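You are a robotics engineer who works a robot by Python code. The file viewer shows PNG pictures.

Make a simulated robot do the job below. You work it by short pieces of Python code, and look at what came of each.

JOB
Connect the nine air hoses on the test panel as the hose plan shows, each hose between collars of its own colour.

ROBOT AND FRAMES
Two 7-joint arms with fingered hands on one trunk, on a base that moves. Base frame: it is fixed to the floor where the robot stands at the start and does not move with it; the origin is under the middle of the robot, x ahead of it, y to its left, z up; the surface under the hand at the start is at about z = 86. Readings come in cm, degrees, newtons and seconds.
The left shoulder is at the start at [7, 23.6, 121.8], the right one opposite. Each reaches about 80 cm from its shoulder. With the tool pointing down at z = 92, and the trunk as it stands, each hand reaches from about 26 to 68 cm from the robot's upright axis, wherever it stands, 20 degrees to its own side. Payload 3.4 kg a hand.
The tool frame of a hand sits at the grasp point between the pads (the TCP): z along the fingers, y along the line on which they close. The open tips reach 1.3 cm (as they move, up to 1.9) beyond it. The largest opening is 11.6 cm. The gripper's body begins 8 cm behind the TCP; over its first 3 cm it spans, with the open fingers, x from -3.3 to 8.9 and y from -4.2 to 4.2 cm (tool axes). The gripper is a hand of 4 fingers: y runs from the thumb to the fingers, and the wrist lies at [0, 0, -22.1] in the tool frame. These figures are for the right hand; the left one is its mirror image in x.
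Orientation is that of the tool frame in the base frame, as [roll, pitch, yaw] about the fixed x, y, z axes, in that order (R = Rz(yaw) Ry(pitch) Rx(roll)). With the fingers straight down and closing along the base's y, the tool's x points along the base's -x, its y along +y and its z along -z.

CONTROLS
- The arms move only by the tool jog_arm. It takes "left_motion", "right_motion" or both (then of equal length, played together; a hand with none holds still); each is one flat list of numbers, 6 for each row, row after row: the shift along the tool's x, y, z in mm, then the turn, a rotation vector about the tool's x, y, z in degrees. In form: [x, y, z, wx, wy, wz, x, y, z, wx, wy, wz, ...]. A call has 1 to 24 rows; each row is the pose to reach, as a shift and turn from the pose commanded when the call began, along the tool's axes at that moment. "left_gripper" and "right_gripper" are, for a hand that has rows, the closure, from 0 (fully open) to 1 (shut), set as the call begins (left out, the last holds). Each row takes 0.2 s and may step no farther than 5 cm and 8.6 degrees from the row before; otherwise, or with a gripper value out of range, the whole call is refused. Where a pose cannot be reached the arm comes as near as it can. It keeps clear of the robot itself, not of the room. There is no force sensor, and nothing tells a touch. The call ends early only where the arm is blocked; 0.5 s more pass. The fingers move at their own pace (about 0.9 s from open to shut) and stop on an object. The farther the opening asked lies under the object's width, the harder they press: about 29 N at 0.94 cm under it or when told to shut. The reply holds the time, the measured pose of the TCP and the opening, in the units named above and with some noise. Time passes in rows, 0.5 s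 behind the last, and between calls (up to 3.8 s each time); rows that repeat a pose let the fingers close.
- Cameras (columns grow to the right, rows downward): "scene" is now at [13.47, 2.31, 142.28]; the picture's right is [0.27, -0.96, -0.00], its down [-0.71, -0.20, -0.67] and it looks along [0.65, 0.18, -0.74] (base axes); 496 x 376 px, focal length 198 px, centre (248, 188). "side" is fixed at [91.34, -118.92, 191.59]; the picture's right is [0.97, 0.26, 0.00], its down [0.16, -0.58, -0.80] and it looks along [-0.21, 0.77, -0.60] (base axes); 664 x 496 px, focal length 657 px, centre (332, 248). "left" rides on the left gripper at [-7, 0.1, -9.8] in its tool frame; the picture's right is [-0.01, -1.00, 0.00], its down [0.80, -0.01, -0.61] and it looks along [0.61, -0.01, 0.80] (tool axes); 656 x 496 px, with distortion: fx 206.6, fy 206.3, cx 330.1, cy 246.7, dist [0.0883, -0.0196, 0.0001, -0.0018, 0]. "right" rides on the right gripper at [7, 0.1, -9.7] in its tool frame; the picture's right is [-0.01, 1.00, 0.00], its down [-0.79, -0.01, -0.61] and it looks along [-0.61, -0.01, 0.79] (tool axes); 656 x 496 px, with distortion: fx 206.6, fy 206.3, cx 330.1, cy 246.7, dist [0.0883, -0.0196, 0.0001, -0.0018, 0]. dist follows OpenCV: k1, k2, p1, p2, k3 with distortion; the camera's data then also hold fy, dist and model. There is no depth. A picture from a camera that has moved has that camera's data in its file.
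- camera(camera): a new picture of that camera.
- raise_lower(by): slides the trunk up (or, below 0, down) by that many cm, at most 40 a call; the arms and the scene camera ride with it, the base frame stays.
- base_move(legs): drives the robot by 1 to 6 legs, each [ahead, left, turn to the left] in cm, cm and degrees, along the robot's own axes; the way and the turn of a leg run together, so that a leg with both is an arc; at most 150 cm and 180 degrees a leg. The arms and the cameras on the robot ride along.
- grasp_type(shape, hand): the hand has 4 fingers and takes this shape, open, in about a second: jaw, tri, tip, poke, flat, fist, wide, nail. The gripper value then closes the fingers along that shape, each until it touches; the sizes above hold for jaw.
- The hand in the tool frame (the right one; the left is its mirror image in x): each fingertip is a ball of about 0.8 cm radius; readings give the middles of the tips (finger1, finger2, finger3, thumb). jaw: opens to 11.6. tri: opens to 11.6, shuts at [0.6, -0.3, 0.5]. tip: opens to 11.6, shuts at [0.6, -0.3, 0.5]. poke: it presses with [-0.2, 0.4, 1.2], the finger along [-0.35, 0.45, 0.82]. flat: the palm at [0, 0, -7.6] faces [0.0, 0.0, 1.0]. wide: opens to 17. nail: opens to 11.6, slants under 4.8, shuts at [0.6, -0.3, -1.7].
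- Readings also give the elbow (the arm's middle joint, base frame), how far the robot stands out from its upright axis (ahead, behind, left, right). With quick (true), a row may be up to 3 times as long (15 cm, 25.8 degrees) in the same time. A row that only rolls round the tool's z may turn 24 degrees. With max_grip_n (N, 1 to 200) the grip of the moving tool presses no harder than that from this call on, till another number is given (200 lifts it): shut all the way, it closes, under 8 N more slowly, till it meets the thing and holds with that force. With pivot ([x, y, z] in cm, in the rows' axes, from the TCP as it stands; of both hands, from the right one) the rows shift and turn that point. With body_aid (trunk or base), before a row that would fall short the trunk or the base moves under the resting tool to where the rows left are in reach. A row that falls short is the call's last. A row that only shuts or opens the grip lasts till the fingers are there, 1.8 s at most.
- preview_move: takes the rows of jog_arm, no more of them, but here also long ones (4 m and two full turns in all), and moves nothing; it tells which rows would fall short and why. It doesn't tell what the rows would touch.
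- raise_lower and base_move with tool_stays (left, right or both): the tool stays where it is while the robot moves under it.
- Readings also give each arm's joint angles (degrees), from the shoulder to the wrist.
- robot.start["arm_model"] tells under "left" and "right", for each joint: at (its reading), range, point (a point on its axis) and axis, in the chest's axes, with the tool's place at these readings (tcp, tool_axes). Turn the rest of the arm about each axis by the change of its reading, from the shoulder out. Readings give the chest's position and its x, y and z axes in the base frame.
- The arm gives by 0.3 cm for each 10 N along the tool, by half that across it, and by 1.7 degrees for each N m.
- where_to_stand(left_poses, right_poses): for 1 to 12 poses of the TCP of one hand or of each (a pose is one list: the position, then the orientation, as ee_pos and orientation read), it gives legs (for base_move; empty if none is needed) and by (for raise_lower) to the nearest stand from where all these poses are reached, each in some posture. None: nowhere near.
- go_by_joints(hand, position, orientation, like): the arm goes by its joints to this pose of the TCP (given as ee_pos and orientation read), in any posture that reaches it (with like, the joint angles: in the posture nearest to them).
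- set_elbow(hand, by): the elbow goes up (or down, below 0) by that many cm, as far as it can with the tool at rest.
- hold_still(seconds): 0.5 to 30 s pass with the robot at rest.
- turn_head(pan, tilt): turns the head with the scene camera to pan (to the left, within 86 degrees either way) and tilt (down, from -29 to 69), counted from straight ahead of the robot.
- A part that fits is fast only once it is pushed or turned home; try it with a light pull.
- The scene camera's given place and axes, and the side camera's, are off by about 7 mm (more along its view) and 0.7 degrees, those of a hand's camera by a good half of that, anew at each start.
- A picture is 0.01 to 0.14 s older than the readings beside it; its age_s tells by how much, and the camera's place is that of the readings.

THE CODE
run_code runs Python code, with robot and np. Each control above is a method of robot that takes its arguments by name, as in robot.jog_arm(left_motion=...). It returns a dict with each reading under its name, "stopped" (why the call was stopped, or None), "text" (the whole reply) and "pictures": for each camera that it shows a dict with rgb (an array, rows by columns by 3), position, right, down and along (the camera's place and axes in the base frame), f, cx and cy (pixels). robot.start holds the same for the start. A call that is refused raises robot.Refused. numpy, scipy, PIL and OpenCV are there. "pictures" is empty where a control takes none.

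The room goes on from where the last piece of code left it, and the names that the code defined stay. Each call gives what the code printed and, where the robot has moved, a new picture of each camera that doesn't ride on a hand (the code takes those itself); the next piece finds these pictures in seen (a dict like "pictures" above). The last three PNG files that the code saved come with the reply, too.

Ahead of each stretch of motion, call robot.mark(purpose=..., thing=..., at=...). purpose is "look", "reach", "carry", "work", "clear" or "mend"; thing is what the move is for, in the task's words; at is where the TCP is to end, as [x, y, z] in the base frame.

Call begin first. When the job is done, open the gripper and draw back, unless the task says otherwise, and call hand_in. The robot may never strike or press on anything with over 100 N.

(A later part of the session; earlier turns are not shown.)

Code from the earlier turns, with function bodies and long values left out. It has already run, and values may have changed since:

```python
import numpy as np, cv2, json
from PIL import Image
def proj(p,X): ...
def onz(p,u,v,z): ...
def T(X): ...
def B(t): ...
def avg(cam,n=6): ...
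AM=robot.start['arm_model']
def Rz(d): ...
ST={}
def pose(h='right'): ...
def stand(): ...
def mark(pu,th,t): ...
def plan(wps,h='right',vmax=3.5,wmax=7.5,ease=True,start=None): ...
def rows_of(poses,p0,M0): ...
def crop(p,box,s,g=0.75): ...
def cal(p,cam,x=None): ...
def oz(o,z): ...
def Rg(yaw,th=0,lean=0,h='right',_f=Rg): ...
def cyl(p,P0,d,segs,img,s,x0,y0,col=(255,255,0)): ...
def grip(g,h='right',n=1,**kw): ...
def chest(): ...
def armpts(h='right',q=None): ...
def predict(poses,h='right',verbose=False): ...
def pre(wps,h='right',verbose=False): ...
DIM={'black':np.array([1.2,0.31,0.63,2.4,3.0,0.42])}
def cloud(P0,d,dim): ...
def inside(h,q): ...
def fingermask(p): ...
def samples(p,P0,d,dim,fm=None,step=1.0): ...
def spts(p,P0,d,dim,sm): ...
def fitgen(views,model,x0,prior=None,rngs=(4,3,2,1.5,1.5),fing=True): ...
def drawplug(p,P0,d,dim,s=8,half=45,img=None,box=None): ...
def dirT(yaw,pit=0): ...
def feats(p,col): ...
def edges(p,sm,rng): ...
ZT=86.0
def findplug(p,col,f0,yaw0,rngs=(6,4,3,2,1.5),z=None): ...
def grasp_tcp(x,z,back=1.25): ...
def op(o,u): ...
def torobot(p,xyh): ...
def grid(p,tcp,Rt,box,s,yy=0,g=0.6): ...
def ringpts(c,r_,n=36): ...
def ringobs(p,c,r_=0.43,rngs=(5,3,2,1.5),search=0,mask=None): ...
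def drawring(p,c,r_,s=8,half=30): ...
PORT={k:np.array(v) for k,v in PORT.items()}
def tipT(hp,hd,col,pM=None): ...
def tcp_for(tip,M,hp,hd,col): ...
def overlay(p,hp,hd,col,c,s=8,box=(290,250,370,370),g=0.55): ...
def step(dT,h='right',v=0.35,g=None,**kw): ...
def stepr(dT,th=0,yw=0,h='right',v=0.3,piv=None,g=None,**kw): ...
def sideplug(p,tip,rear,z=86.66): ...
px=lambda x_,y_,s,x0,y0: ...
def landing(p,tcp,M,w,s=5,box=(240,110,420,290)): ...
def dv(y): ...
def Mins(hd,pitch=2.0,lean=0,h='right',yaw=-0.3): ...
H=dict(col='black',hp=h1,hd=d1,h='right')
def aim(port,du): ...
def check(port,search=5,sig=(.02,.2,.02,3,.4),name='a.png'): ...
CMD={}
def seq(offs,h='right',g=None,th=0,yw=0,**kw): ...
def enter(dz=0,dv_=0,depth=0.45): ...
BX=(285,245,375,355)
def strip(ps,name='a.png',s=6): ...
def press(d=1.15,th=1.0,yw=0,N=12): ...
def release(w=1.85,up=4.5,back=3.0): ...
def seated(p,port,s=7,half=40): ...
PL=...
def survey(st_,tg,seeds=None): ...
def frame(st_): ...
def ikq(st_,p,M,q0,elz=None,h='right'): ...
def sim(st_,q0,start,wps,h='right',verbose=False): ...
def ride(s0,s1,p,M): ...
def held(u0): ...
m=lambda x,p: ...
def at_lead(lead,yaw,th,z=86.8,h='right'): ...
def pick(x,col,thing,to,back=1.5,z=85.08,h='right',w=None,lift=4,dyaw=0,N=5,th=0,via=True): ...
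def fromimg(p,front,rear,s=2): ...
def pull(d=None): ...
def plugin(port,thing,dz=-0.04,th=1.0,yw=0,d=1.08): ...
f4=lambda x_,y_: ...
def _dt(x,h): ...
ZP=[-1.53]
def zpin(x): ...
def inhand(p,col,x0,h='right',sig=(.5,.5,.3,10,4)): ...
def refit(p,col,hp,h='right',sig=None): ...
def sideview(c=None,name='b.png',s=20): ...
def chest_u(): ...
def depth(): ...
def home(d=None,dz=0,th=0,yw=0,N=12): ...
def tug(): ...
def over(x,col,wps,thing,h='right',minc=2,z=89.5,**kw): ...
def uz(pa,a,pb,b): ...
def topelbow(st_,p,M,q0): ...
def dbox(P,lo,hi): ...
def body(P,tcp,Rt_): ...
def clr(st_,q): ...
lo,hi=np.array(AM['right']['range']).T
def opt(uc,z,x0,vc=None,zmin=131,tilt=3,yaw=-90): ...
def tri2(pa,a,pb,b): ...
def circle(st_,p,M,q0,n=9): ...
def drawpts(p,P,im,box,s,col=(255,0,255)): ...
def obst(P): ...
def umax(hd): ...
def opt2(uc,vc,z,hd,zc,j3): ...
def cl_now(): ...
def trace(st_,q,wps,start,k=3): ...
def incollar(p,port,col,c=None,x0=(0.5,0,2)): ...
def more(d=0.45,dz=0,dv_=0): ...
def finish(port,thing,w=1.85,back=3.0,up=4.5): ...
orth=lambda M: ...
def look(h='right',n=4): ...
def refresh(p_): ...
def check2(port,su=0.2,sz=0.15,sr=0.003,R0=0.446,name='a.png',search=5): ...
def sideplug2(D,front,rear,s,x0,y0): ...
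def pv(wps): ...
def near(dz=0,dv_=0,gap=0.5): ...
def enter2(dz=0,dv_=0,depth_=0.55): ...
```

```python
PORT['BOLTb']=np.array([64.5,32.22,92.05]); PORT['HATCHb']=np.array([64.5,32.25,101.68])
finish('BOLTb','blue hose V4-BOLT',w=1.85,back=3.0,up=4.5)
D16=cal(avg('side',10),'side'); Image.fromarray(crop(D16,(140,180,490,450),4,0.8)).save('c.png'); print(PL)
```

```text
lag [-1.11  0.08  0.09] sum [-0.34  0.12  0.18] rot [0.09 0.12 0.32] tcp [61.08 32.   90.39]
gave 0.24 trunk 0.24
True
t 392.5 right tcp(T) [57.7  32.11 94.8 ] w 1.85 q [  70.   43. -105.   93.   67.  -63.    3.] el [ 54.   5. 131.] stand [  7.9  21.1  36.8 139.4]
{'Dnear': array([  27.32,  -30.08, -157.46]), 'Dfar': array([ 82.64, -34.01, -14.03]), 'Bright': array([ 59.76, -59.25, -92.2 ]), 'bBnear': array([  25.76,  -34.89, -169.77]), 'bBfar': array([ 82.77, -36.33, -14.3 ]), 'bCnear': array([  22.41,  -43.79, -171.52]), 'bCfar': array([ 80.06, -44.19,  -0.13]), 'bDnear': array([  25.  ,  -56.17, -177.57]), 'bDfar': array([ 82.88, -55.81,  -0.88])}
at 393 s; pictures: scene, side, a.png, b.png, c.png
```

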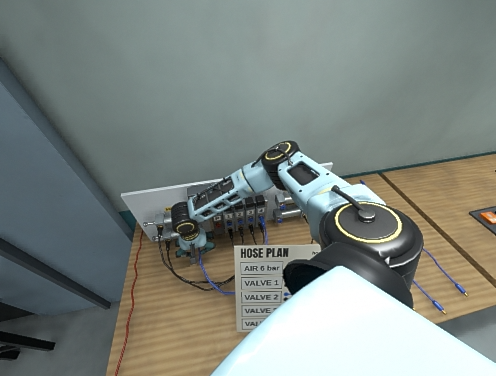

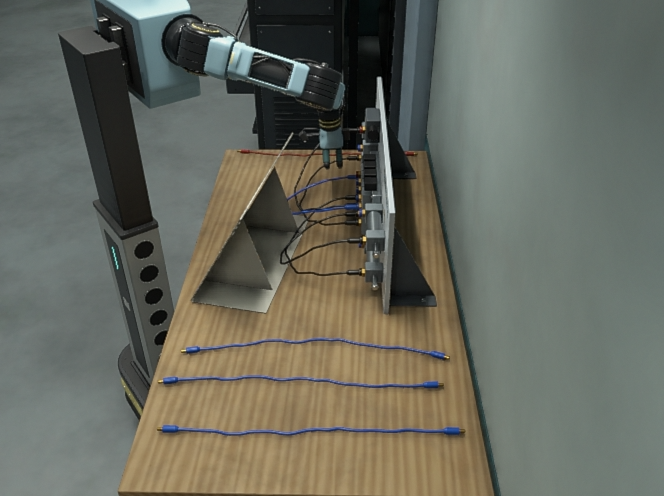

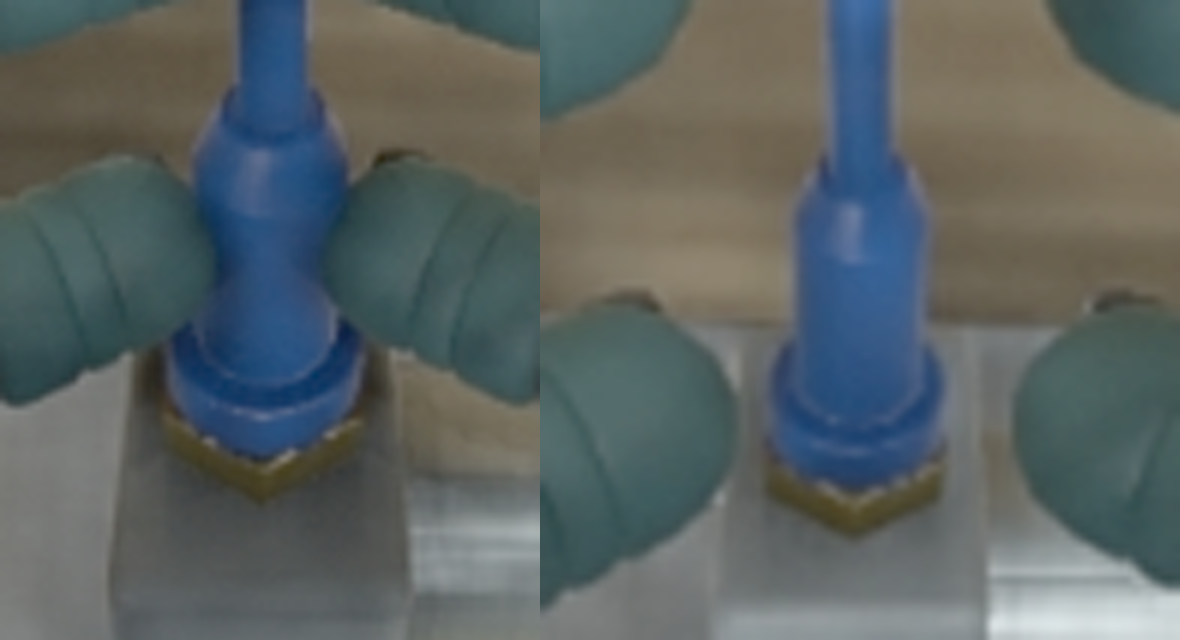

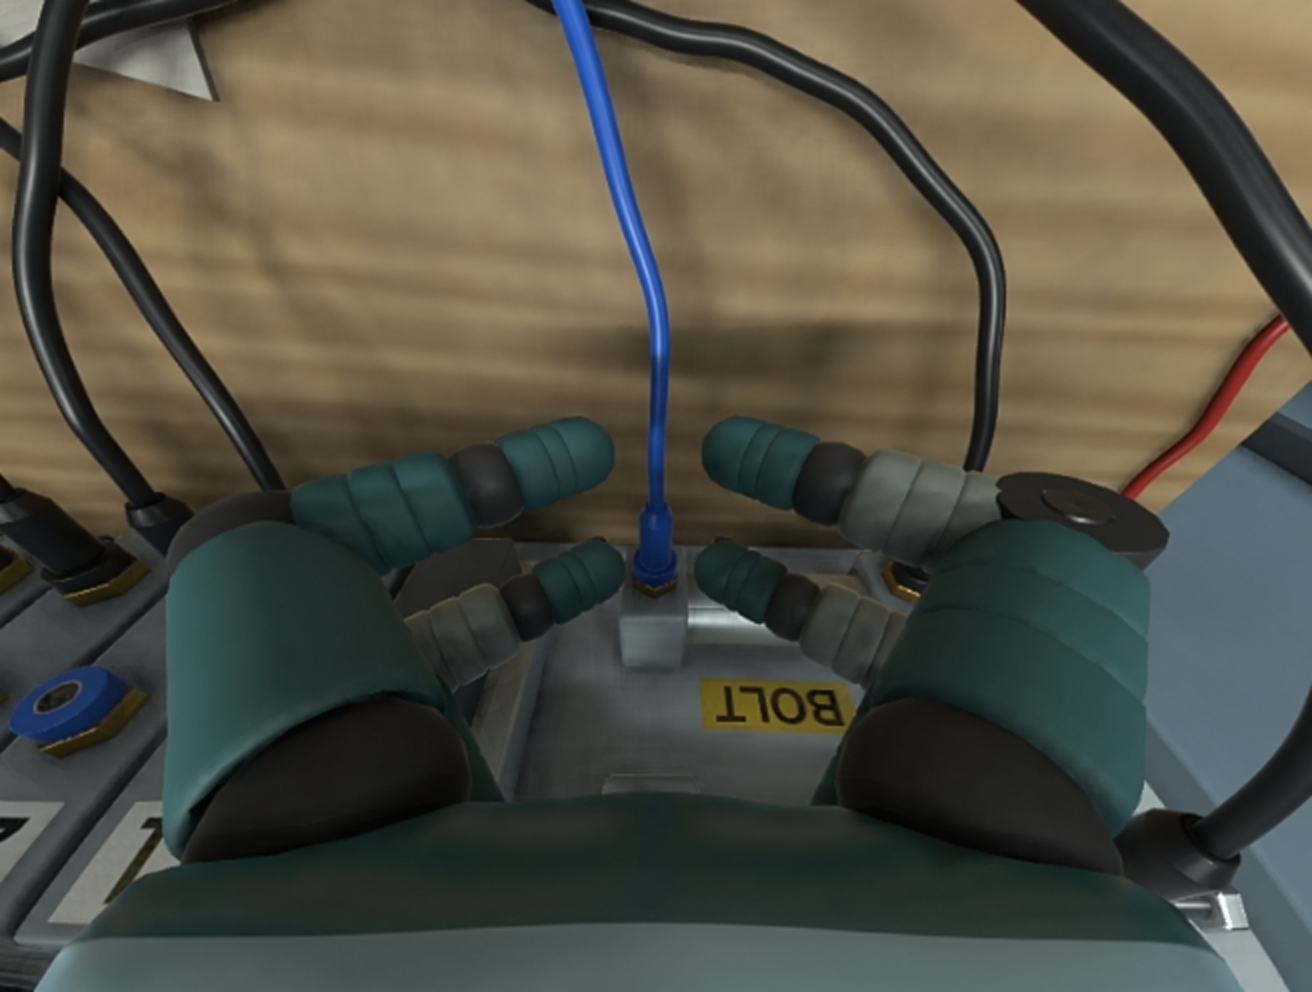

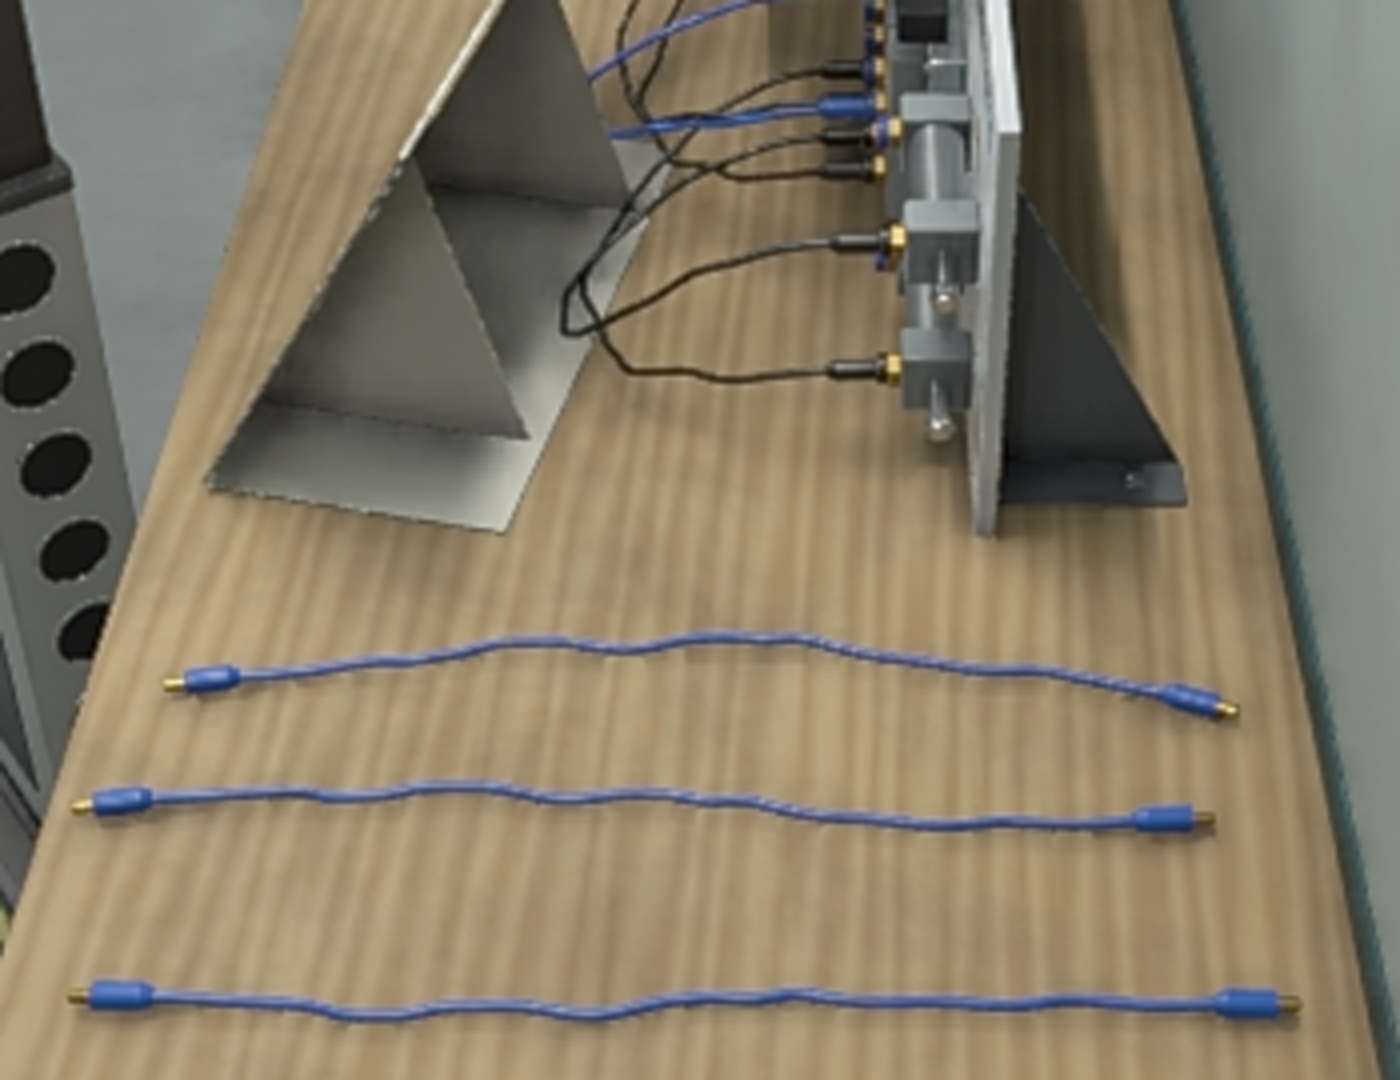

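```python
def simsum(st_,q,wps,start,name=''):
    ps=plan([(B(p),M) for p,M in wps],'right',start=start); out=dict(err=0,panel=99,gus=99,wall=99,sign=99); qs=[]
    for p,M in ps:
        q,e,P=ikq(st_,p,M,q); cl=clr(st_,q)[0]; out['err']=max(out['err'],e); qs.append(q)
        for k in cl: out[k]=min(out[k],cl[k].min())
    qs=np.array(qs); print(name,{k:round(float(v),1) for k,v in out.items()},'lim',np.minimum(qs-lo,hi-qs).min(0).round(0),'j6',abs(qs[:,5]).min().round(0),'q',q.round(0),'el',P[3].round(0))
    return q,ps[-1]
SR=(18,-8,31,139.5); q=np.array(ST['right_joint angles'])
w1=[([56,31,108],Rg(0,2)),([52,24,121],Rg(0))]
q,s=simsum(stand(),q,w1,pose('right'),'up'); s=ride(stand(),SR,*s); print(T(s[0]))
xB=PL['bBfar']; xC=PL['bCfar']
q,s=simsum(SR,q,[([67,-31,117],Rg(-10)),([77,-35.5,100],Rg(-14)),(grasp_tcp(xB,85,1.6),Rg(xB[2]))],s,'farB')
toJ=[([77,-35.5,98],Rg(-5,5)),([72,-35,108],Rg(10,8)),([63,-28,116],Rg(25,8)),([57.5,-12,117],Rg(35,6)),([56.5,-3.5,108],Rg(20,4)),([57,-1.85,98],Rg(3,4)),([61,-1.85,90.4],Rg(0,4))]
q,s=simsum(SR,q,toJ,s,'JAWb')
xt=np.array([27,-34,197.])
toT=[([56.5,-3,103],Rg(5,2)),([53,-18,112],Rg(55)),([45,-31,103],Rg(125)),(grasp_tcp(xt,92,1.6),Rg(190)),(grasp_tcp(xt,85,1.6),Rg(xt[2]))]
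q,s=simsum(SR,q,toT,s,'tail')
toV=[([36,-33,97],Rg(180)),([49,-29,112],Rg(135)),([56,-10,120],Rg(90)),([57.5,10,116],Rg(60)),([58.5,18.5,106],Rg(20,2)),([58,19.4,99],Rg(0,3)),([60.5,19.4,96.2],Rg(0,4))]
q,s=simsum(SR,q,toV,s,'V1b')
q,s=simsum(SR,q,[([58.5,18,108],Rg(0,2)),([58,-5,120],Rg(0)),([65,-34,114],Rg(0)),([75,-44,98],Rg(0)),(grasp_tcp(xC,85,1.6),Rg(xC[2]))],s,'farC')
```

```text
up {'err': 0.0, 'panel': 3.6, 'gus': 15.1, 'wall': 27.6, 'sign': 9.6} lim [ 74.  67.  43.  16.  68.  21. 167.] j6 65.0 q [ 96.  70. -89. 128.  96. -94.   5.] el [ 52.  -6. 141.]
[ 62.14  -9.61 121.09]
farB {'err': 0.0, 'panel': 8.7, 'gus': 15.4, 'wall': 4.6, 'sign': 19.8} lim [ 74.  37.  33.  10.  49.  20. 107.] j6 41.0 q [  54.   59. -110.   47.  115.  -41.  -65.] el [ 58. -37. 129.]
JAWb {'err': 1.4, 'panel': 0.1, 'gus': 11.2, 'wall': 5.0, 'sign': 5.2} lim [ 89.  28.  35.   0.  54.  19. 109.] j6 41.0 q [ 41.  41. -79.  97.  46. -74.   1.] el [ 57. -30. 123.]
tail {'err': 7.6, 'panel': 0.9, 'gus': 12.3, 'wall': 20.9, 'sign': 5.2} lim [ 0.  0. 69.  0. 33. 23.  0.] j6 3.0 q [ -52.   66.  -49.  120.  -18.  -46. -169.] el [ 41. -50. 130.]
V1b {'err': 18.6, 'panel': -1.0, 'gus': 15.1, 'wall': 19.6, 'sign': 8.9} lim [ 0.  0. 83.  0.  0. 44.  0.] j6 7.0 q [-66. 147.  37. 109. -72.  24. 172.] el [ 62. -25. 147.]
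farC {'err': 17.4, 'panel': -0.1, 'gus': 17.9, 'wall': 7.5, 'sign': 10.9} lim [ 0.  0. 89.  3. 75. 52.  0.] j6 26.0 q [ 16.  63. -49.  46. -89.  51.  92.] el [ 53. -42. 126.]
at 393 s; pictures: none, as the robot has not moved
```

```python
def testS(S1):
    q=np.array(ST['right_joint angles']); w1=[([56,31,108],Rg(0,2)),([55,27,119],Rg(10))]
    q,s=simsum(stand(),q,w1,pose('right'),'up'); s=ride(stand(),S1,*s); print(S1,T(s[0]))
    xB=PL['bBnear']+[0,0,360]; xC=PL['bCnear']+[0,0,360]
    q,s=simsum(S1,q,[([54,-22,117],Rg(55)),([43,-34,105],Rg(125)),(grasp_tcp(xB,92,1.6),Rg(185)),(grasp_tcp(xB,85,1.6),Rg(xB[2]))],s,'nearB')
    q,s=simsum(S1,q,[([33,-34,100],Rg(185)),([43,-34,120],Rg(150,5)),([47,-33,138],Rg(90,0,-10)),([45,-31,144],Rg(25,5,-15))],s,'lift')
    q,s=simsum(S1,q,[([46,-31,139],Rg(15,5,-12)),([55,-26,127],Rg(25,8,-5)),([58,-12,117],Rg(40,6)),([57,-3.5,108],Rg(20,4)),([57,-1.85,98],Rg(3,4)),([60.6,-1.85,90.4],Rg(0,4))],s,'JAWb')
    xt=np.array([30,-34,218.])
    q,s=simsum(S1,q,[([56.5,-3,103],Rg(5,2)),([54,-18,112],Rg(60)),([46,-31,103],Rg(135)),(grasp_tcp(xt,92,1.6),Rg(208)),(grasp_tcp(xt,85,1.6),Rg(xt[2]))],s,'tail')
    q,s=simsum(S1,q,[([38,-33,97],Rg(195)),([50,-29,112],Rg(140)),([56,-10,120],Rg(90)),([57.5,10,116],Rg(60)),([58.5,18.5,106],Rg(20,2)),([58,19.4,99],Rg(0,3)),([60.5,19.4,96.2],Rg(0,4))],s,'V1b')
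    q,s=simsum(S1,q,[([58.5,18,108],Rg(0,2)),([57,-5,118],Rg(30)),([50,-30,112],Rg(90)),([38,-42,100],Rg(150)),(grasp_tcp(xC,85,1.6),Rg(xC[2]))],s,'nearC')
    xD=PL['bDnear']+[0,0,360]
    q,s=simsum(S1,q,[(grasp_tcp(xD,95,1.6),Rg(xD[2])),(grasp_tcp(xD,85,1.6),Rg(xD[2]))],s,'nearD')
testS((11,3,15,139.5)); testS((11,-2,10,139.5))
```

```text
up {'err': 0.0, 'panel': 3.8, 'gus': 15.2, 'wall': 27.6, 'sign': 9.5} lim [ 77.  67.  43.  25.  71.  24. 164.] j6 65.0 q [ 93.  63. -91. 119.  93. -91.  -8.] el [ 53.  -3. 140.]
(11, 3, 15, 139.5) [ 56.89  -9.05 119.09]
nearB {'err': 0.3, 'panel': 13.2, 'gus': 21.1, 'wall': 27.1, 'sign': 9.0} lim [ 2. 13.  0.  7. 72. 23.  0.] j6 14.0 q [  57.   87. -147.  113.   -0.  -25. -172.] el [ 32. -44. 136.]
lift {'err': 0.1, 'panel': 24.0, 'gus': 32.9, 'wall': 36.6, 'sign': 9.4} lim [  6.   0.  84.   0. 102.  19.   0.] j6 3.0 q [ 47. 147. -14. 124. -48.  96.  86.] el [ 13. -37. 157.]
JAWb {'err': 11.2, 'panel': 3.1, 'gus': 11.1, 'wall': 26.7, 'sign': 5.2} lim [  0.   0. 111.  13.  71.  22.   0.] j6 20.0 q [-66. 147.  20. 110. -93.  20. 172.] el [ 49. -26. 147.]
tail {'err': 9.3, 'panel': 3.3, 'gus': 11.6, 'wall': 27.8, 'sign': 5.2} lim [ 0.  0. 78.  8.  3. 44.  0.] j6 22.0 q [ -13.   86.  -67.  114. -159.   29.  -43.] el [ 31. -44. 135.]
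V1b {'err': 19.5, 'panel': 4.0, 'gus': 19.5, 'wall': 27.0, 'sign': 4.9} lim [ 0.  0. 80.  9.  7. 44.  0.] j6 23.0 q [-66. 147.  39. 111. -86.  25. 172.] el [ 49. -25. 147.]
nearC {'err': 18.2, 'panel': 4.5, 'gus': 20.0, 'wall': 26.8, 'sign': 5.6} lim [ 0.  0. 86. 13. 33. 23.  0.] j6 27.0 q [ -66.   18.   33.  101. -131.   53. -118.] el [  5. -34. 127.]
nearD {'err': 0.0, 'panel': 37.8, 'gus': 45.8, 'wall': 50.9, 'sign': 22.1} lim [ 0. 40. 90. 41. 36. 44. 37.] j6 58.0 q [ -51.   28.   45.   72. -119.   60. -135.] el [ 11. -37. 123.]
up {'err': 0.0, 'panel': 3.8, 'gus': 15.2, 'wall': 27.6, 'sign': 9.5} lim [ 77.  67.  43.  25.  71.  24. 164.] j6 65.0 q [ 93.  63. -91. 119.  93. -91.  -8.] el [ 53.  -3. 140.]
(11, -2, 10, 139.5) [ 55.67 -18.   119.09]
nearB {'err': 4.0, 'panel': 13.1, 'gus': 21.8, 'wall': 28.3, 'sign': 9.0} lim [ 0. 36. 40.  2. 72. 24.  0.] j6 27.0 q [ -66.   92.  -20.  121.   -5.  -27. -172.] el [ 27. -51. 137.]
lift {'err': 8.0, 'panel': 22.2, 'gus': 31.5, 'wall': 37.3, 'sign': 9.7} lim [ 0.  0.  8.  0. 34.  0.  0.] j6 2.0 q [  30.  129.   13.  124.  130. -103.  -75.] el [ 19. -46. 156.]
JAWb {'err': 15.8, 'panel': 4.8, 'gus': 12.3, 'wall': 26.7, 'sign': 4.5} lim [  0.   0.  95.  13.  35.  15. 101.] j6 21.0 q [-66. 147.  27. 113.  80. -21.  -2.] el [ 46. -34. 147.]
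tail {'err': 14.1, 'panel': 5.0, 'gus': 12.5, 'wall': 29.1, 'sign': 5.2} lim [  0.   0. 101.   5.  64.  42.   0.] j6 19.0 q [ -66.  105.  -20.  122.  -20.  -19. -172.] el [ 33. -49. 140.]
V1b {'err': 25.6, 'panel': 7.0, 'gus': 18.2, 'wall': 27.6, 'sign': 5.3} lim [ 0.  0. 81.  4. 41. 43.  0.] j6 11.0 q [-66. 147.  44. 116.  83. -23.   2.] el [ 46. -33. 147.]
nearC {'err': 24.3, 'panel': 7.4, 'gus': 19.0, 'wall': 27.3, 'sign': 6.0} lim [ 0.  0. 83.  9. 58. 31.  0.] j6 13.0 q [ -66.   92.  -25.  110.   -5.  -19. -172.] el [ 27. -51. 137.]
nearD {'err': 0.0, 'panel': 37.8, 'gus': 45.8, 'wall': 50.9, 'sign': 22.1} lim [ 10.  35.  51.  31. 128.  98.  16.] j6 3.0 q [   8.   91.  -96.   87.  -25.    5. -147.] el [ 27. -51. 137.]
at 393 s; pictures: none, as the robot has not moved
```

```python
import inspect
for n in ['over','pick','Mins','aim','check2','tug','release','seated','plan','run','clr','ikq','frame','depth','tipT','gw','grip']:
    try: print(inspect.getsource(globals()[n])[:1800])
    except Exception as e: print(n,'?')
print(DIM,BX,ZT,ZP)
D=cal(avg('side',10),'side'); Image.fromarray(cv2.resize(D['rgb'],None,fx=2,fy=2,interpolation=cv2.INTER_CUBIC)).save('a.png')
```

```text
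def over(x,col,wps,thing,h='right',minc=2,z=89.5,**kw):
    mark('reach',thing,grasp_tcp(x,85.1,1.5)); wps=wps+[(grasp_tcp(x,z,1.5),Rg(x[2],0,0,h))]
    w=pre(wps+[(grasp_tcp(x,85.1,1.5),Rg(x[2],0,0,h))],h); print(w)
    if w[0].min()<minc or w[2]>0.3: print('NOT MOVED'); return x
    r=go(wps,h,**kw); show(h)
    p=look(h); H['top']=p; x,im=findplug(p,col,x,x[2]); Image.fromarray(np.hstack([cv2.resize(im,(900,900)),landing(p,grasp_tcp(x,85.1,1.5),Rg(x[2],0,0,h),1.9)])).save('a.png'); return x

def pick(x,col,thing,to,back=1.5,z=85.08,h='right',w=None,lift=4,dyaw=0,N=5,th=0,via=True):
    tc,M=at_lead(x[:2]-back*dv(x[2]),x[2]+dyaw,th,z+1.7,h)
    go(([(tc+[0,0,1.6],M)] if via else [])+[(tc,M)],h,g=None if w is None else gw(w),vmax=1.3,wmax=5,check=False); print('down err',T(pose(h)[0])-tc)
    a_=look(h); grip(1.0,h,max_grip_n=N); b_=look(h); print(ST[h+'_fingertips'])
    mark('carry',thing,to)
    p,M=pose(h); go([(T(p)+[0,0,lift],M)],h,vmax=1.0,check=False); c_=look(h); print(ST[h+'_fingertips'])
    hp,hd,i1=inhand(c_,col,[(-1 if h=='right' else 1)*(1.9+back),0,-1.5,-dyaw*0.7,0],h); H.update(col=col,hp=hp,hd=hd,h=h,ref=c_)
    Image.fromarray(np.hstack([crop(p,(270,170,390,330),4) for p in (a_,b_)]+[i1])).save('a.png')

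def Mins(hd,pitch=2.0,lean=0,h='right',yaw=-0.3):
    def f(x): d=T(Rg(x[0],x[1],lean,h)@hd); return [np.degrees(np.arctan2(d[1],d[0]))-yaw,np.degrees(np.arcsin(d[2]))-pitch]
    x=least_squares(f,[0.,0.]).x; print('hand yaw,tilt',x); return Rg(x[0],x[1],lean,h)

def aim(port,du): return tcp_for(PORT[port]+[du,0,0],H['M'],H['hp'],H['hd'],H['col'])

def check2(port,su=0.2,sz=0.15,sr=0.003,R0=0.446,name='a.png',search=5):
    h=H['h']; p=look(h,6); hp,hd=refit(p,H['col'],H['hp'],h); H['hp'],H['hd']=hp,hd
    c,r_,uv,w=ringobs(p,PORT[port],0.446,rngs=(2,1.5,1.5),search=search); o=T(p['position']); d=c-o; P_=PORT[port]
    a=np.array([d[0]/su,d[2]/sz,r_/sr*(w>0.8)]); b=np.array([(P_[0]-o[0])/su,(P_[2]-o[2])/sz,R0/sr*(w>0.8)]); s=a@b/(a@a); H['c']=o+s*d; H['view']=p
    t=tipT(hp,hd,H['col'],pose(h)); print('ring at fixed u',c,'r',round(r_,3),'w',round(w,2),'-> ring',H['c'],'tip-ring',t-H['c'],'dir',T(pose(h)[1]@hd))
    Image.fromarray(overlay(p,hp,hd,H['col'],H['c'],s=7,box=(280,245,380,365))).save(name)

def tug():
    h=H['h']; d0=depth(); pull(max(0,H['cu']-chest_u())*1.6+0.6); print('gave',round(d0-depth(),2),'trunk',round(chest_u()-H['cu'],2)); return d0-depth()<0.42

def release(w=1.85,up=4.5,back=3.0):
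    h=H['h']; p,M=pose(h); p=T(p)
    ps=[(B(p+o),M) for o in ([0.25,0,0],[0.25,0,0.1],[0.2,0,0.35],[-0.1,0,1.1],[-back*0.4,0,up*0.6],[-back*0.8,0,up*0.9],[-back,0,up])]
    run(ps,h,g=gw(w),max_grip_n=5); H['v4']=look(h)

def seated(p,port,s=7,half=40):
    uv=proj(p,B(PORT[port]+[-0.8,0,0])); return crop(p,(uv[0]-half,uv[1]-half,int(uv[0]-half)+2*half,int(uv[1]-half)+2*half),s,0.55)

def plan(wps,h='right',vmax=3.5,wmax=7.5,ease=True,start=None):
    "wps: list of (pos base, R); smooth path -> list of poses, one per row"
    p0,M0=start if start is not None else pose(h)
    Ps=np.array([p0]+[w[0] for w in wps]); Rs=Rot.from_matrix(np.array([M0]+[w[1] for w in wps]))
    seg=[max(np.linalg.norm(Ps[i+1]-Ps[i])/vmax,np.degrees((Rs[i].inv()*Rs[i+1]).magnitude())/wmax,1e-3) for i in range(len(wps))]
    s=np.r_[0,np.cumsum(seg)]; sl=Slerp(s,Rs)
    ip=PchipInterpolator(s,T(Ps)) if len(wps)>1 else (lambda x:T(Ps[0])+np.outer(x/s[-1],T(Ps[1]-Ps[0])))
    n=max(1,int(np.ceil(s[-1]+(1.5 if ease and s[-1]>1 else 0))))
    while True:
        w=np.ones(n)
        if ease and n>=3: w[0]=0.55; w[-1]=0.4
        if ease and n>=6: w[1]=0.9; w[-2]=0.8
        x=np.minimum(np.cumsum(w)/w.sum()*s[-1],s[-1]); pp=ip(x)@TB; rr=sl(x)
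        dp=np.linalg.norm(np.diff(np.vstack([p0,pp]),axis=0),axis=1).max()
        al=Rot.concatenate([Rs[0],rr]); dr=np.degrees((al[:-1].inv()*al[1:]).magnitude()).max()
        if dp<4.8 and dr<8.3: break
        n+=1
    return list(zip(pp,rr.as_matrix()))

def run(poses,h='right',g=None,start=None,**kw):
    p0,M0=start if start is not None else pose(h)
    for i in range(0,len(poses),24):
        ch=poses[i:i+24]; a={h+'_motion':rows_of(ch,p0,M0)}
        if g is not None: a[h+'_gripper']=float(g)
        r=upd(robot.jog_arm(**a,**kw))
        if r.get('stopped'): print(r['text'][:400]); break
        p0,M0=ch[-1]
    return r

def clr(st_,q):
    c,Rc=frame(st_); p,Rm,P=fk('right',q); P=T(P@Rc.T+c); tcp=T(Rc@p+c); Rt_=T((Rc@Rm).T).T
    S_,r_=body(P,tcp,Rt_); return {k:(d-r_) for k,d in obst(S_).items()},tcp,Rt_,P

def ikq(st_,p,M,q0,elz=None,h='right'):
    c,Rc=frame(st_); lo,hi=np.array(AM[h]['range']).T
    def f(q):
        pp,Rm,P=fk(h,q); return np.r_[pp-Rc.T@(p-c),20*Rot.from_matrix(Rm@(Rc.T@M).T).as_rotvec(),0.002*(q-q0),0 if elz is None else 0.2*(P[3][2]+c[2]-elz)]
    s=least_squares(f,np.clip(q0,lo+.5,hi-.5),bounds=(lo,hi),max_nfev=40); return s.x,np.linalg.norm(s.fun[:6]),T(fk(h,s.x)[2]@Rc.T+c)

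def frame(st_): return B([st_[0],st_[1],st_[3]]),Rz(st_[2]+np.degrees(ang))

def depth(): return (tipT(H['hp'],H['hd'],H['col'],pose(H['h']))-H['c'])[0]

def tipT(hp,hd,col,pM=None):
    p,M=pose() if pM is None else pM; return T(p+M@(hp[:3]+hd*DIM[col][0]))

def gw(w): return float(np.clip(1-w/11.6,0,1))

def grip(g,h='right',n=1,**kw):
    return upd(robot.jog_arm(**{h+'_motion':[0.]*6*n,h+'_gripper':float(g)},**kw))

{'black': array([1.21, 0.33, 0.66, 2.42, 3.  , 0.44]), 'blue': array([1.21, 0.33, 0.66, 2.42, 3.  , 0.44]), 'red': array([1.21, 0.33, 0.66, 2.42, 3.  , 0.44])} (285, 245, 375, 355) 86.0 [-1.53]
at 393 s; pictures: a.png
```

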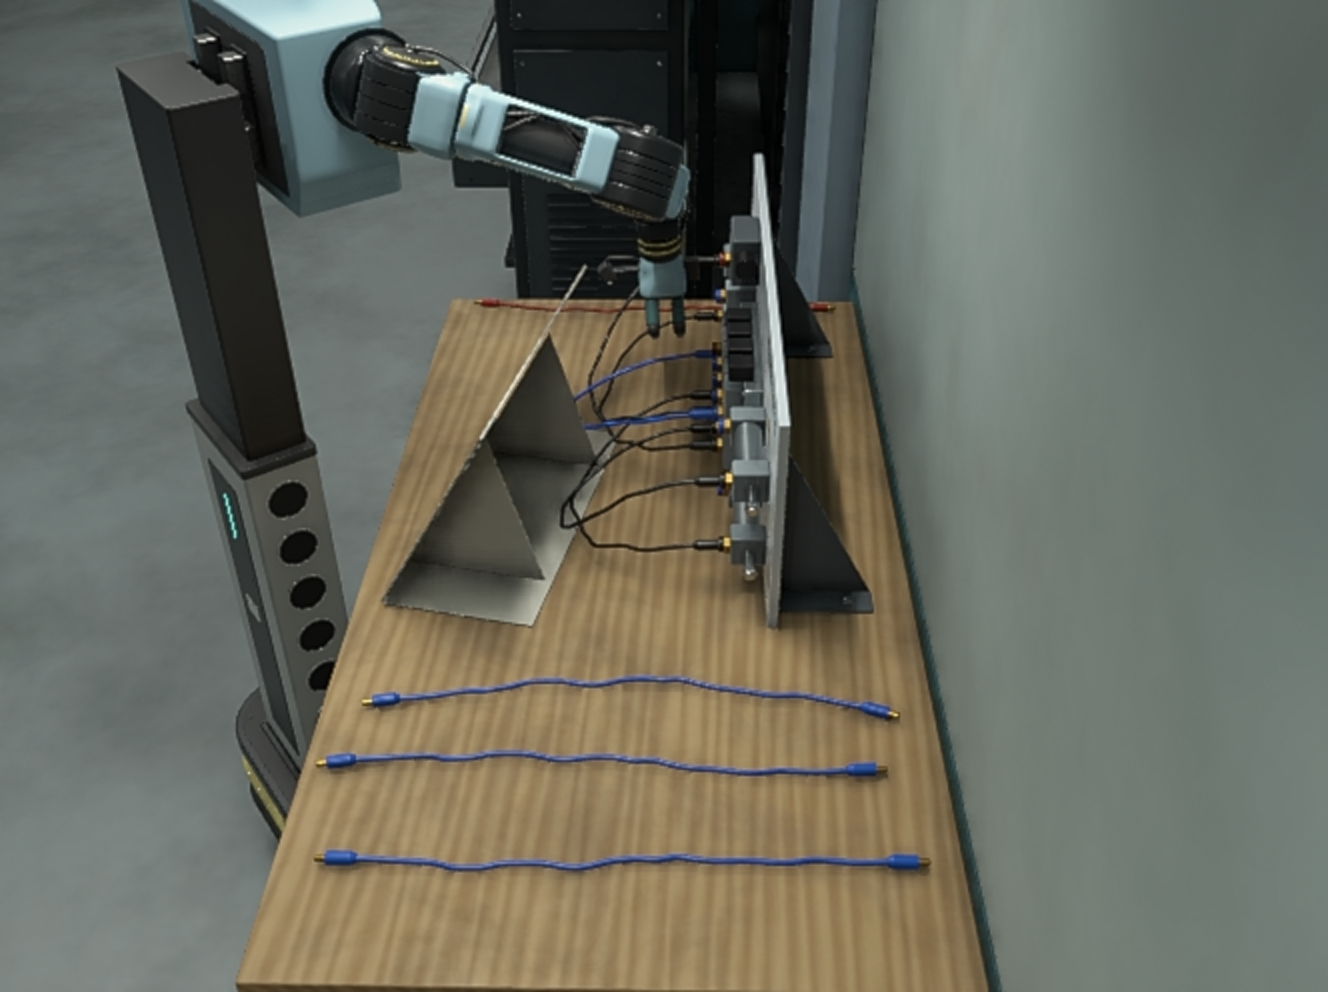

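```python
PORT['JAWb']=np.array([64.0,-1.85,92.0]); PORT['HEADb']=np.array([63.9,-1.8,101.7])
for k in('V1b','V2b','V3b'): PORT[k][0]=63.7; PORT[k][2]=97.87
print(np.array(AM['right']['range']).tolist())
q0=np.array(ST['right_joint angles']); s0=stand(); print(clr(s0,q0)[3].round(1))
```

```text
[[-66.0, 170.0], [-23.0, 147.0], [-147.0, 147.0], [2.0, 144.0], [-164.0, 164.0], [-115.0, 115.0], [-172.0, 172.0]]
[[ 23.5  11.6 139.4]
 [ 27.5   6.2 139.4]
 [ 35.4   5.1 137.4]
 [ 53.8   4.9 131.4]
 [ 56.1  13.3 126.3]
 [ 55.4  31.7 117. ]
 [ 55.8  31.8 111.5]]
at 393 s; pictures: none, as the robot has not moved
```

```python
def simq(st_,q,wps,start):
    ps=plan([(B(p),M) for p,M in wps],'right',vmax=4.6,wmax=8.2,start=start,ease=False); out=dict(err=0,panel=99,gus=99,wall=99,sign=99); qs=[]
    for p,M in ps:
        q,e,P=ikq(st_,p,M,q); cl=clr(st_,q)[0]; out['err']=max(out['err'],e); qs.append(q)
        for k in cl: out[k]=min(out[k],cl[k].min())
    return q,ps[-1],out,np.array(qs)
import time; t0=time.time()
qn=np.array([70,43,-105,93,67,-63,3.])
for v,hd in [(4,15),(0,15),(-4,15),(0,25),(-4,25),(-8,25),(-8,15),(-4,35),(0,35)]:
    st_=(min(umax(hd),13),v,hd,139.4)
    p=B([57,-2,99]); M=Rg(0); q,e,P=ikq(st_,p,M,qn,elz=130)
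    w=[([55,-12,112],Rg(25)),([50,-27,110],Rg(90)),([38,-33,100],Rg(160)),([31,-33.5,89.5],Rg(200)),([31,-33.5,85],Rg(200))]
    q1,e1,o,qs=simq(st_,q,w,(p,M))
    qv,ev,Pv=ikq(st_,B([59,19.4,99.5]),Rg(0,5),q)
    print(np.round(st_,1),'JAW',q.round(0),'| near',q1.round(0),{k:round(float(x),1) for k,x in o.items()},'| V1',qv.round(0),round(ev,1))
print(time.time()-t0)
```

```text
[ 13.    4.   15.  139.4] JAW [ 63.  47. -92. 106.  66. -75. -12.] | near [ -66.   92.  -26.  114.  -11.  -22. -172.] {'err': 1.4, 'panel': 3.8, 'gus': 14.1, 'wall': 27.4, 'sign': 5.9} | V1 [ 66.   3. -91.  67.  64. -78.  -8.] 0.0
[ 13.    0.   15.  139.4] JAW [ 66.  39. -95. 101.  68. -75.  -9.] | near [ -66.   90.  -25.  119.  -12.  -26. -172.] {'err': 2.7, 'panel': 3.8, 'gus': 14.1, 'wall': 27.4, 'sign': 5.9} | V1 [ 68.  -7. -93.  52.  68. -76. -12.] 0.0
[ 13.   -4.   15.  139.4] JAW [ 68.  31. -96.  96.  69. -75.  -7.] | near [  57.   74. -147.  120.    1.  -39. -172.] {'err': 2.1, 'panel': 3.8, 'gus': 14.1, 'wall': 27.4, 'sign': 5.9} | V1 [ 68. -23. -94.  28.  71. -73. -20.] 0.0
[ 13.    0.   25.  139.4] JAW [ 58.  55. -88. 112.  64. -75.  -5.] | near [  30.   85. -130.  116.  -18.  -32. -156.] {'err': 0.6, 'panel': 3.8, 'gus': 14.1, 'wall': 27.4, 'sign': 5.9} | V1 [ 65.  11. -88.  71.  62. -80.  -3.] 0.0
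[ 13.   -4.   25.  139.4] JAW [ 63.  47. -92. 106.  66. -75.  -2.] | near [  13.   82. -109.  119.  -10.  -38. -165.] {'err': 2.0, 'panel': 3.8, 'gus': 14.1, 'wall': 27.4, 'sign': 5.9} | V1 [ 68.   0. -91.  57.  66. -77.  -6.] 0.0
[ 13.   -8.   25.  139.4] JAW [ 67.  39. -95. 100.  68. -75.   0.] | near [   2.   78.  -94.  122.   -3.  -44. -172.] {'err': 3.1, 'panel': 3.8, 'gus': 14.1, 'wall': 27.4, 'sign': 5.9} | V1 [ 69. -13. -92.  35.  70. -74. -13.] 0.0
[ 13.   -8.   15.  139.4] JAW [ 70.  23. -97.  89.  71. -75.  -6.] | near [  53.   68. -141.  122.    6.  -45. -172.] {'err': 3.9, 'panel': 3.8, 'gus': 14.1, 'wall': 27.4, 'sign': 5.9} | V1 [ 67. -23. -90.  31.  66. -70. -18.] 2.4
[ 13.   -4.   35.  139.4] JAW [ 51.  62. -81. 116.  62. -76.   1.] | near [  33.   75. -144.  117.  -28.  -44. -131.] {'err': 2.4, 'panel': 3.8, 'gus': 14.1, 'wall': 27.4, 'sign': 5.9} | V1 [ 62.  18. -82.  74.  60. -82.   2.] 0.0
[ 13.    0.   35.  139.4] JAW [ 36.  69. -67. 120.  60. -76.  -3.] | near [  30.   78. -144.  112.  -37.  -40. -124.] {'err': 0.9, 'panel': 3.8, 'gus': 14.1, 'wall': 27.4, 'sign': 5.9} | V1 [ 53.  25. -73.  85.  53. -87.   1.] 0.0
6.175908803939819
at 393 s; pictures: none, as the robot has not moved
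```

```python
def pvs(st_,wps,n=300):
    ps=[ride(st_,stand(),B(p),M) for p,M in wps]
    r=robot.preview_move(right_motion=rows_of(ps,*pose('right'))); return r
st_=(13,0,25,139.4)
w=[([57,-2,99],Rg(0)),([55,-12,112],Rg(25)),([50,-27,110],Rg(90)),([38,-33,100],Rg(160)),([31,-33.5,89.5],Rg(200)),([31,-33.5,85],Rg(200))]
r=pvs(st_,w); print({k:v for k,v in r.items() if k!='pictures'})
```

```text
{'stopped': None, 'text': 'right hand would fall short: row 3, 4, 5, 6 (row 3: joint 4 at its end (1 is at the shoulder); short by 4.7 cm and 19.0 degrees; another posture of the arm reaches the last pose; with body_aid the robot looks for a place from which the rows are in reach)\nright fingertips at the last pose, as now bent (base frame): [[35.8, 0.5, 86.7], [33.2, -2.3, 86.7], [30.7, 0.1, 86.7], [33.4, 2.8, 86.8]]', 'right hand would fall short': 'row 3, 4, 5, 6 (row 3: joint 4 at its end (1 is at the shoulder); short by 4.7 cm and 19.0 degrees; another posture of the arm reaches the last pose; with body_aid the robot looks for a place from which the rows are in reach)', 'right fingertips at the last pose, as now bent (base frame)': [[35.8, 0.5, 86.7], [33.2, -2.3, 86.7], [30.7, 0.1, 86.7], [33.4, 2.8, 86.8]]}
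at 393 s; pictures: scene, side
```

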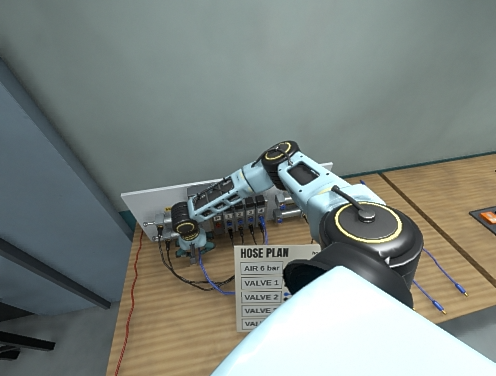

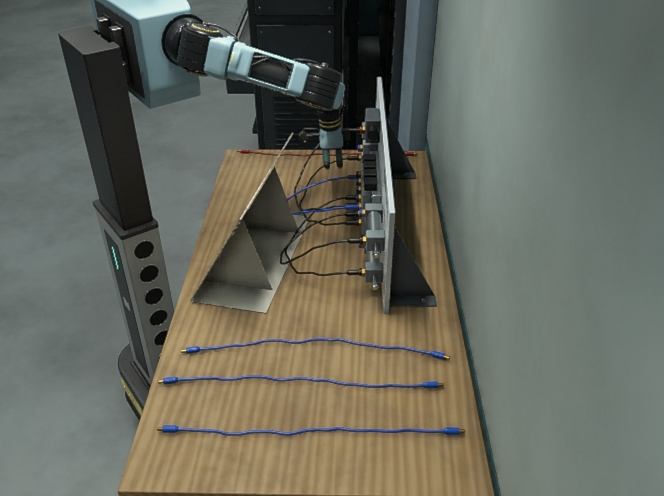

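```python
def short(r): return r.get('right hand would fall short','OK')[:110]
for v,hd in [(5,15),(0,15),(4,25),(0,25),(-4,25),(4,35),(0,35)]:
    st_=(min(umax(hd),13),v,hd,139.4)
    res=[]
    for yw in (190,205,220):
        w=[([57,-2,99],Rg(0)),([57,-10,106],Rg(15)),([56,-22,105],Rg(45)),([50,-31,97],Rg(90)),([40,-35,93],Rg(150)),([31,-33.5,89.5],Rg(yw)),([31,-33.5,85],Rg(yw)),([31,-33.5,90],Rg(yw)),([40,-35,94],Rg(150)),([50,-31,99],Rg(90)),([57,-20,110],Rg(30)),([58,-2,114],Rg(0)),([58,19,104],Rg(0,5)),([60,19.4,99.5],Rg(0,5))]
        res.append(short(pvs(st_,w)))
    print(st_,res)
```

```text
(13, 5, 15, 139.4) ['row 7, 11, 13, 14 (row 7: joint 3, 7 at its end (1 is at the shoulder); short by 1.9 cm and 0.0 degrees; anoth', 'row 11, 13, 14 (row 11: joint 2 at its end (1 is at the shoulder); short by 14.3 cm and 51.0 degrees; another ', 'row 11, 13, 14 (row 11: joint 2 at its end (1 is at the shoulder); short by 14.6 cm and 51.0 degrees; another ']
(13, 0, 15, 139.4) ['row 7 (row 7: joint 3, 7 at its end (1 is at the shoulder); short by 3.8 cm and 0.0 degrees; another posture o', 'OK', 'OK']
(13, 4, 25, 139.4) ['row 6, 7, 8, 9, 13, 14 (row 6: joint 3, 7 at its end (1 is at the shoulder); short by 0.8 cm and 17.0 degrees;', 'row 6, 7, 8, 13, 14 (row 6: joint 3, 7 at its end (1 is at the shoulder); short by 0.4 cm and 8.0 degrees; ano', 'row 7, 13, 14 (row 7: joint 3, 7 at its end (1 is at the shoulder); short by 4.0 cm and 0.0 degrees; another p']
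(13, 0, 25, 139.4) ['row 6, 7, 8, 9, 13, 14 (row 6: joint 3, 7 at its end (1 is at the shoulder); short by 0.8 cm and 21.0 degrees;', 'row 6, 7, 8, 13, 14 (row 6: joint 3, 7 at its end (1 is at the shoulder); short by 0.4 cm and 9.0 degrees; ano', 'row 7, 13, 14 (row 7: joint 3, 7 at its end (1 is at the shoulder); short by 3.8 cm and 0.0 degrees; another p']
(13, -4, 25, 139.4) ['row 6, 7, 8, 9 (row 6: joint 3, 7 at its end (1 is at the shoulder); short by 0.8 cm and 25.0 degrees; another', 'row 6, 7, 8, 9 (row 6: joint 3, 7 at its end (1 is at the shoulder); short by 0.5 cm and 11.0 degrees; another', 'row 7 (row 7: joint 3, 7 at its end (1 is at the shoulder); short by 4.2 cm and 0.0 degrees; another posture o']
(13, 4, 35, 139.4) ['row 6, 7, 8, 9, 13, 14 (row 6: joint 3, 7 at its end (1 is at the shoulder); short by 2.1 cm and 65.0 degrees;', 'row 6, 7, 8, 9, 13, 14 (row 6: joint 3, 7 at its end (1 is at the shoulder); short by 1.8 cm and 51.0 degrees;', 'row 6, 7, 8, 9, 13, 14 (row 6: joint 3, 7 at its end (1 is at the shoulder); short by 1.4 cm and 39.0 degrees;']
(13, 0, 35, 139.4) ['row 6, 7, 8, 9, 11, 13, 14 (row 6: joint 3, 7 at its end (1 is at the shoulder); short by 1.8 cm and 57.0 degr', 'row 6, 7, 8, 9, 11, 13, 14 (row 6: joint 3, 7 at its end (1 is at the shoulder); short by 1.5 cm and 43.0 degr', 'row 6, 7, 8, 9, 11, 13, 14 (row 6: joint 3, 7 at its end (1 is at the shoulder); short by 1.1 cm and 30.0 degr']
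at 393 s; pictures: scene, side
```

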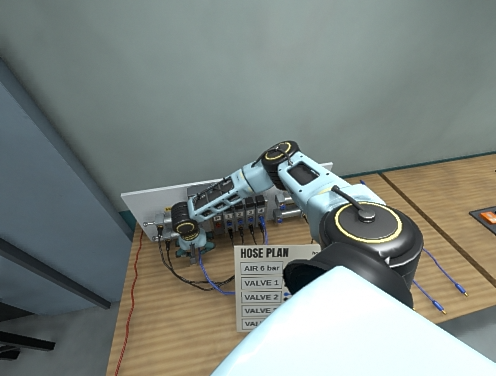

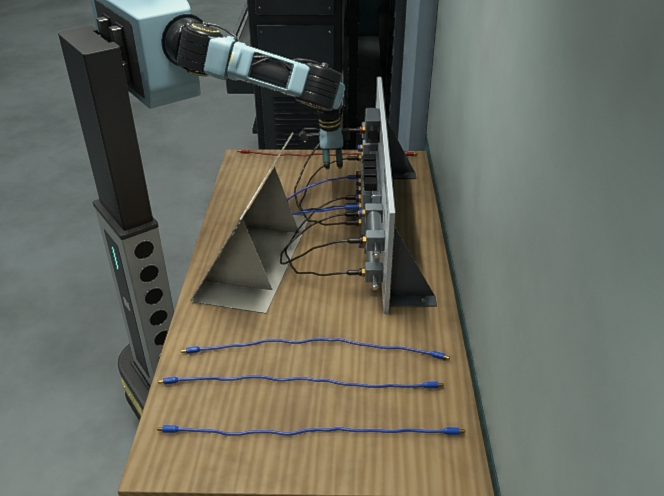

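```python
for u,v,hd in [(13,8,15),(13,5,15),(13,0,15),(13,0,5),(13,5,5),(13,0,25),(13,-5,10),(9,0,10)]:
    st_=(u,v,hd,139.4)
    res=[]
    for yw in (-170,-155,-140):
        w=[([57,-2,99],Rg(0)),([57,-10,106],Rg(-15)),([56,-22,105],Rg(-45)),([50,-31,97],Rg(-90)),([40,-35,93],Rg(-125)),([31,-33.5,89.5],Rg(yw)),([31,-33.5,85],Rg(yw)),([31,-33.5,90],Rg(yw)),([40,-35,94],Rg(-125)),([50,-31,99],Rg(-90)),([57,-20,110],Rg(-30)),([58,-2,114],Rg(0)),([58,19,104],Rg(0,5)),([60,19.4,99.5],Rg(0,5))]
        res.append(short(pvs(st_,w)).replace('(1 is at the shoulder)','')[:85])
    print(st_,res)
```

```text
(13, 8, 15, 139.4) ['OK', 'OK', 'OK']
(13, 5, 15, 139.4) ['OK', 'OK', 'OK']
(13, 0, 15, 139.4) ['OK', 'OK', 'OK']
(13, 0, 5, 139.4) ['row 14 (row 14: joint 2 at its end ; short by 3.7 cm and 0.0 degrees; the last pose i', "row 14 (row 14: the arm would meet the robot's body; short by 4.4 cm and 0.0 degrees;", "row 14 (row 14: the arm would meet the robot's body; short by 3.8 cm and 0.0 degrees;"]
(13, 5, 5, 139.4) ['OK', 'OK', 'OK']
(13, 0, 25, 139.4) ['row 6, 7, 8 (row 6: joint 3, 7 at its end ; short by 2.1 cm and 9.0 degrees; another ', 'OK', 'OK']
(13, -5, 10, 139.4) ["row 13, 14 (row 13: the arm would meet the robot's body; short by 1.6 cm and 0.0 degr", 'row 13, 14 (row 13: joint 2 at its end ; short by 1.8 cm and 0.0 degrees; no clear po', 'row 13, 14 (row 13: joint 2 at its end ; short by 1.7 cm and 0.0 degrees; no clear po']
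(9, 0, 10, 139.4) ["row 14 (row 14: the arm would meet the robot's body; short by 2.7 cm and 0.0 degrees;", "row 14 (row 14: the arm would meet the robot's body; short by 3.0 cm and 0.0 degrees;", "row 14 (row 14: the arm would meet the robot's body; short by 2.9 cm and 0.0 degrees;"]
at 393 s; pictures: scene, side
```

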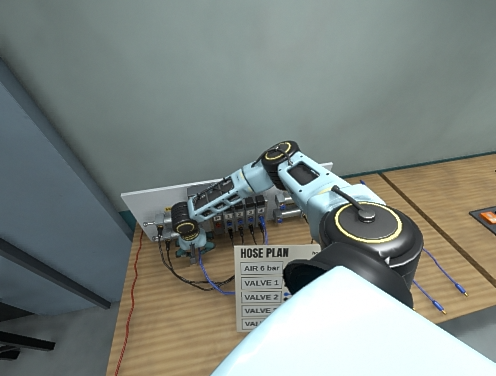

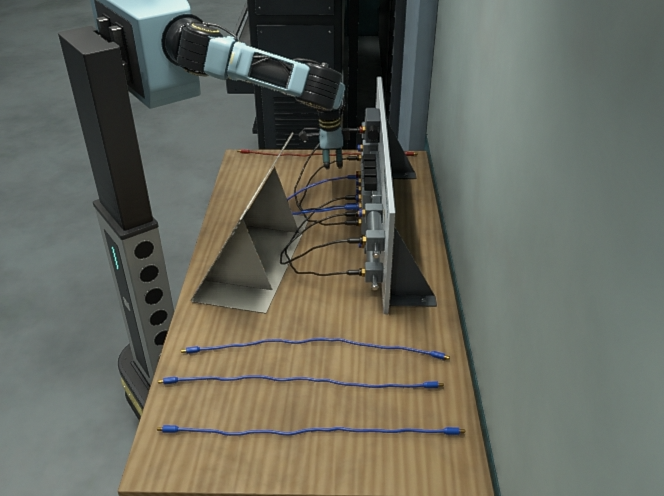

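```python
print({k:v for k,v in ST.items() if 'stand' in k or 'out' in k or 'chest' in k})
s=stand(); c=np.array([s[0],s[1]]); Rr=Rz(s[2])[:2,:2]
for pxl in [(300/2,215/2),(400/2,189/2)]:
    for z in (108,112,116,120):
        t=T(onz(D,*pxl,z)); print(pxl,z,(Rr.T@(t[:2]-c)).round(1))
xB=PL['bBfar']; 
for st_ in [(18,-8,31,139.4),(17,-7,30,139.4),(16.5,-7,28,139.4)]:
    w=[([62,0,121],Rg(0)),([68,-30,117],Rg(-8)),(grasp_tcp(xB,89.5,1.5),Rg(xB[2])),(grasp_tcp(xB,84.9,1.6),Rg(xB[2]))]
    print(st_,short(pvs(st_,w)), np.linalg.norm(np.r_[np.array(st_[:2])+Rz(st_[2])[:2,:2]@[6.8,-23.7],139.4]-np.r_[grasp_tcp(xB,107,1.6)]))
```

```text
{'stands out': [52.4, 26.3, 45.9, 47.6], 'chest position': [2.77, 22.62, 139.41], 'chest axes': [[0.6281, 0.7781, -0.0022], [-0.7781, 0.6281, 0.0001], [0.0015, 0.0017, 1.0]], "right joints allow a turn about the tool's z of": [180.0, -180.0]}
(150.0, 107.5) 108 [ 9.5 22. ]
(150.0, 107.5) 112 [ 6.5 13.4]
(150.0, 107.5) 116 [3.4 4.8]
(150.0, 107.5) 120 [ 0.4 -3.8]
(200.0, 94.5) 108 [25.9 21.7]
(200.0, 94.5) 112 [22.1 13.2]
(200.0, 94.5) 116 [18.3  4.6]
(200.0, 94.5) 120 [14.5 -4. ]
(18, -8, 31, 139.4) OK 55.156492100809594
(17, -7, 30, 139.4) OK 56.31536789647366
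(16.5, -7, 28, 139.4) OK 57.08043598211307
at 393 s; pictures: scene, side
```

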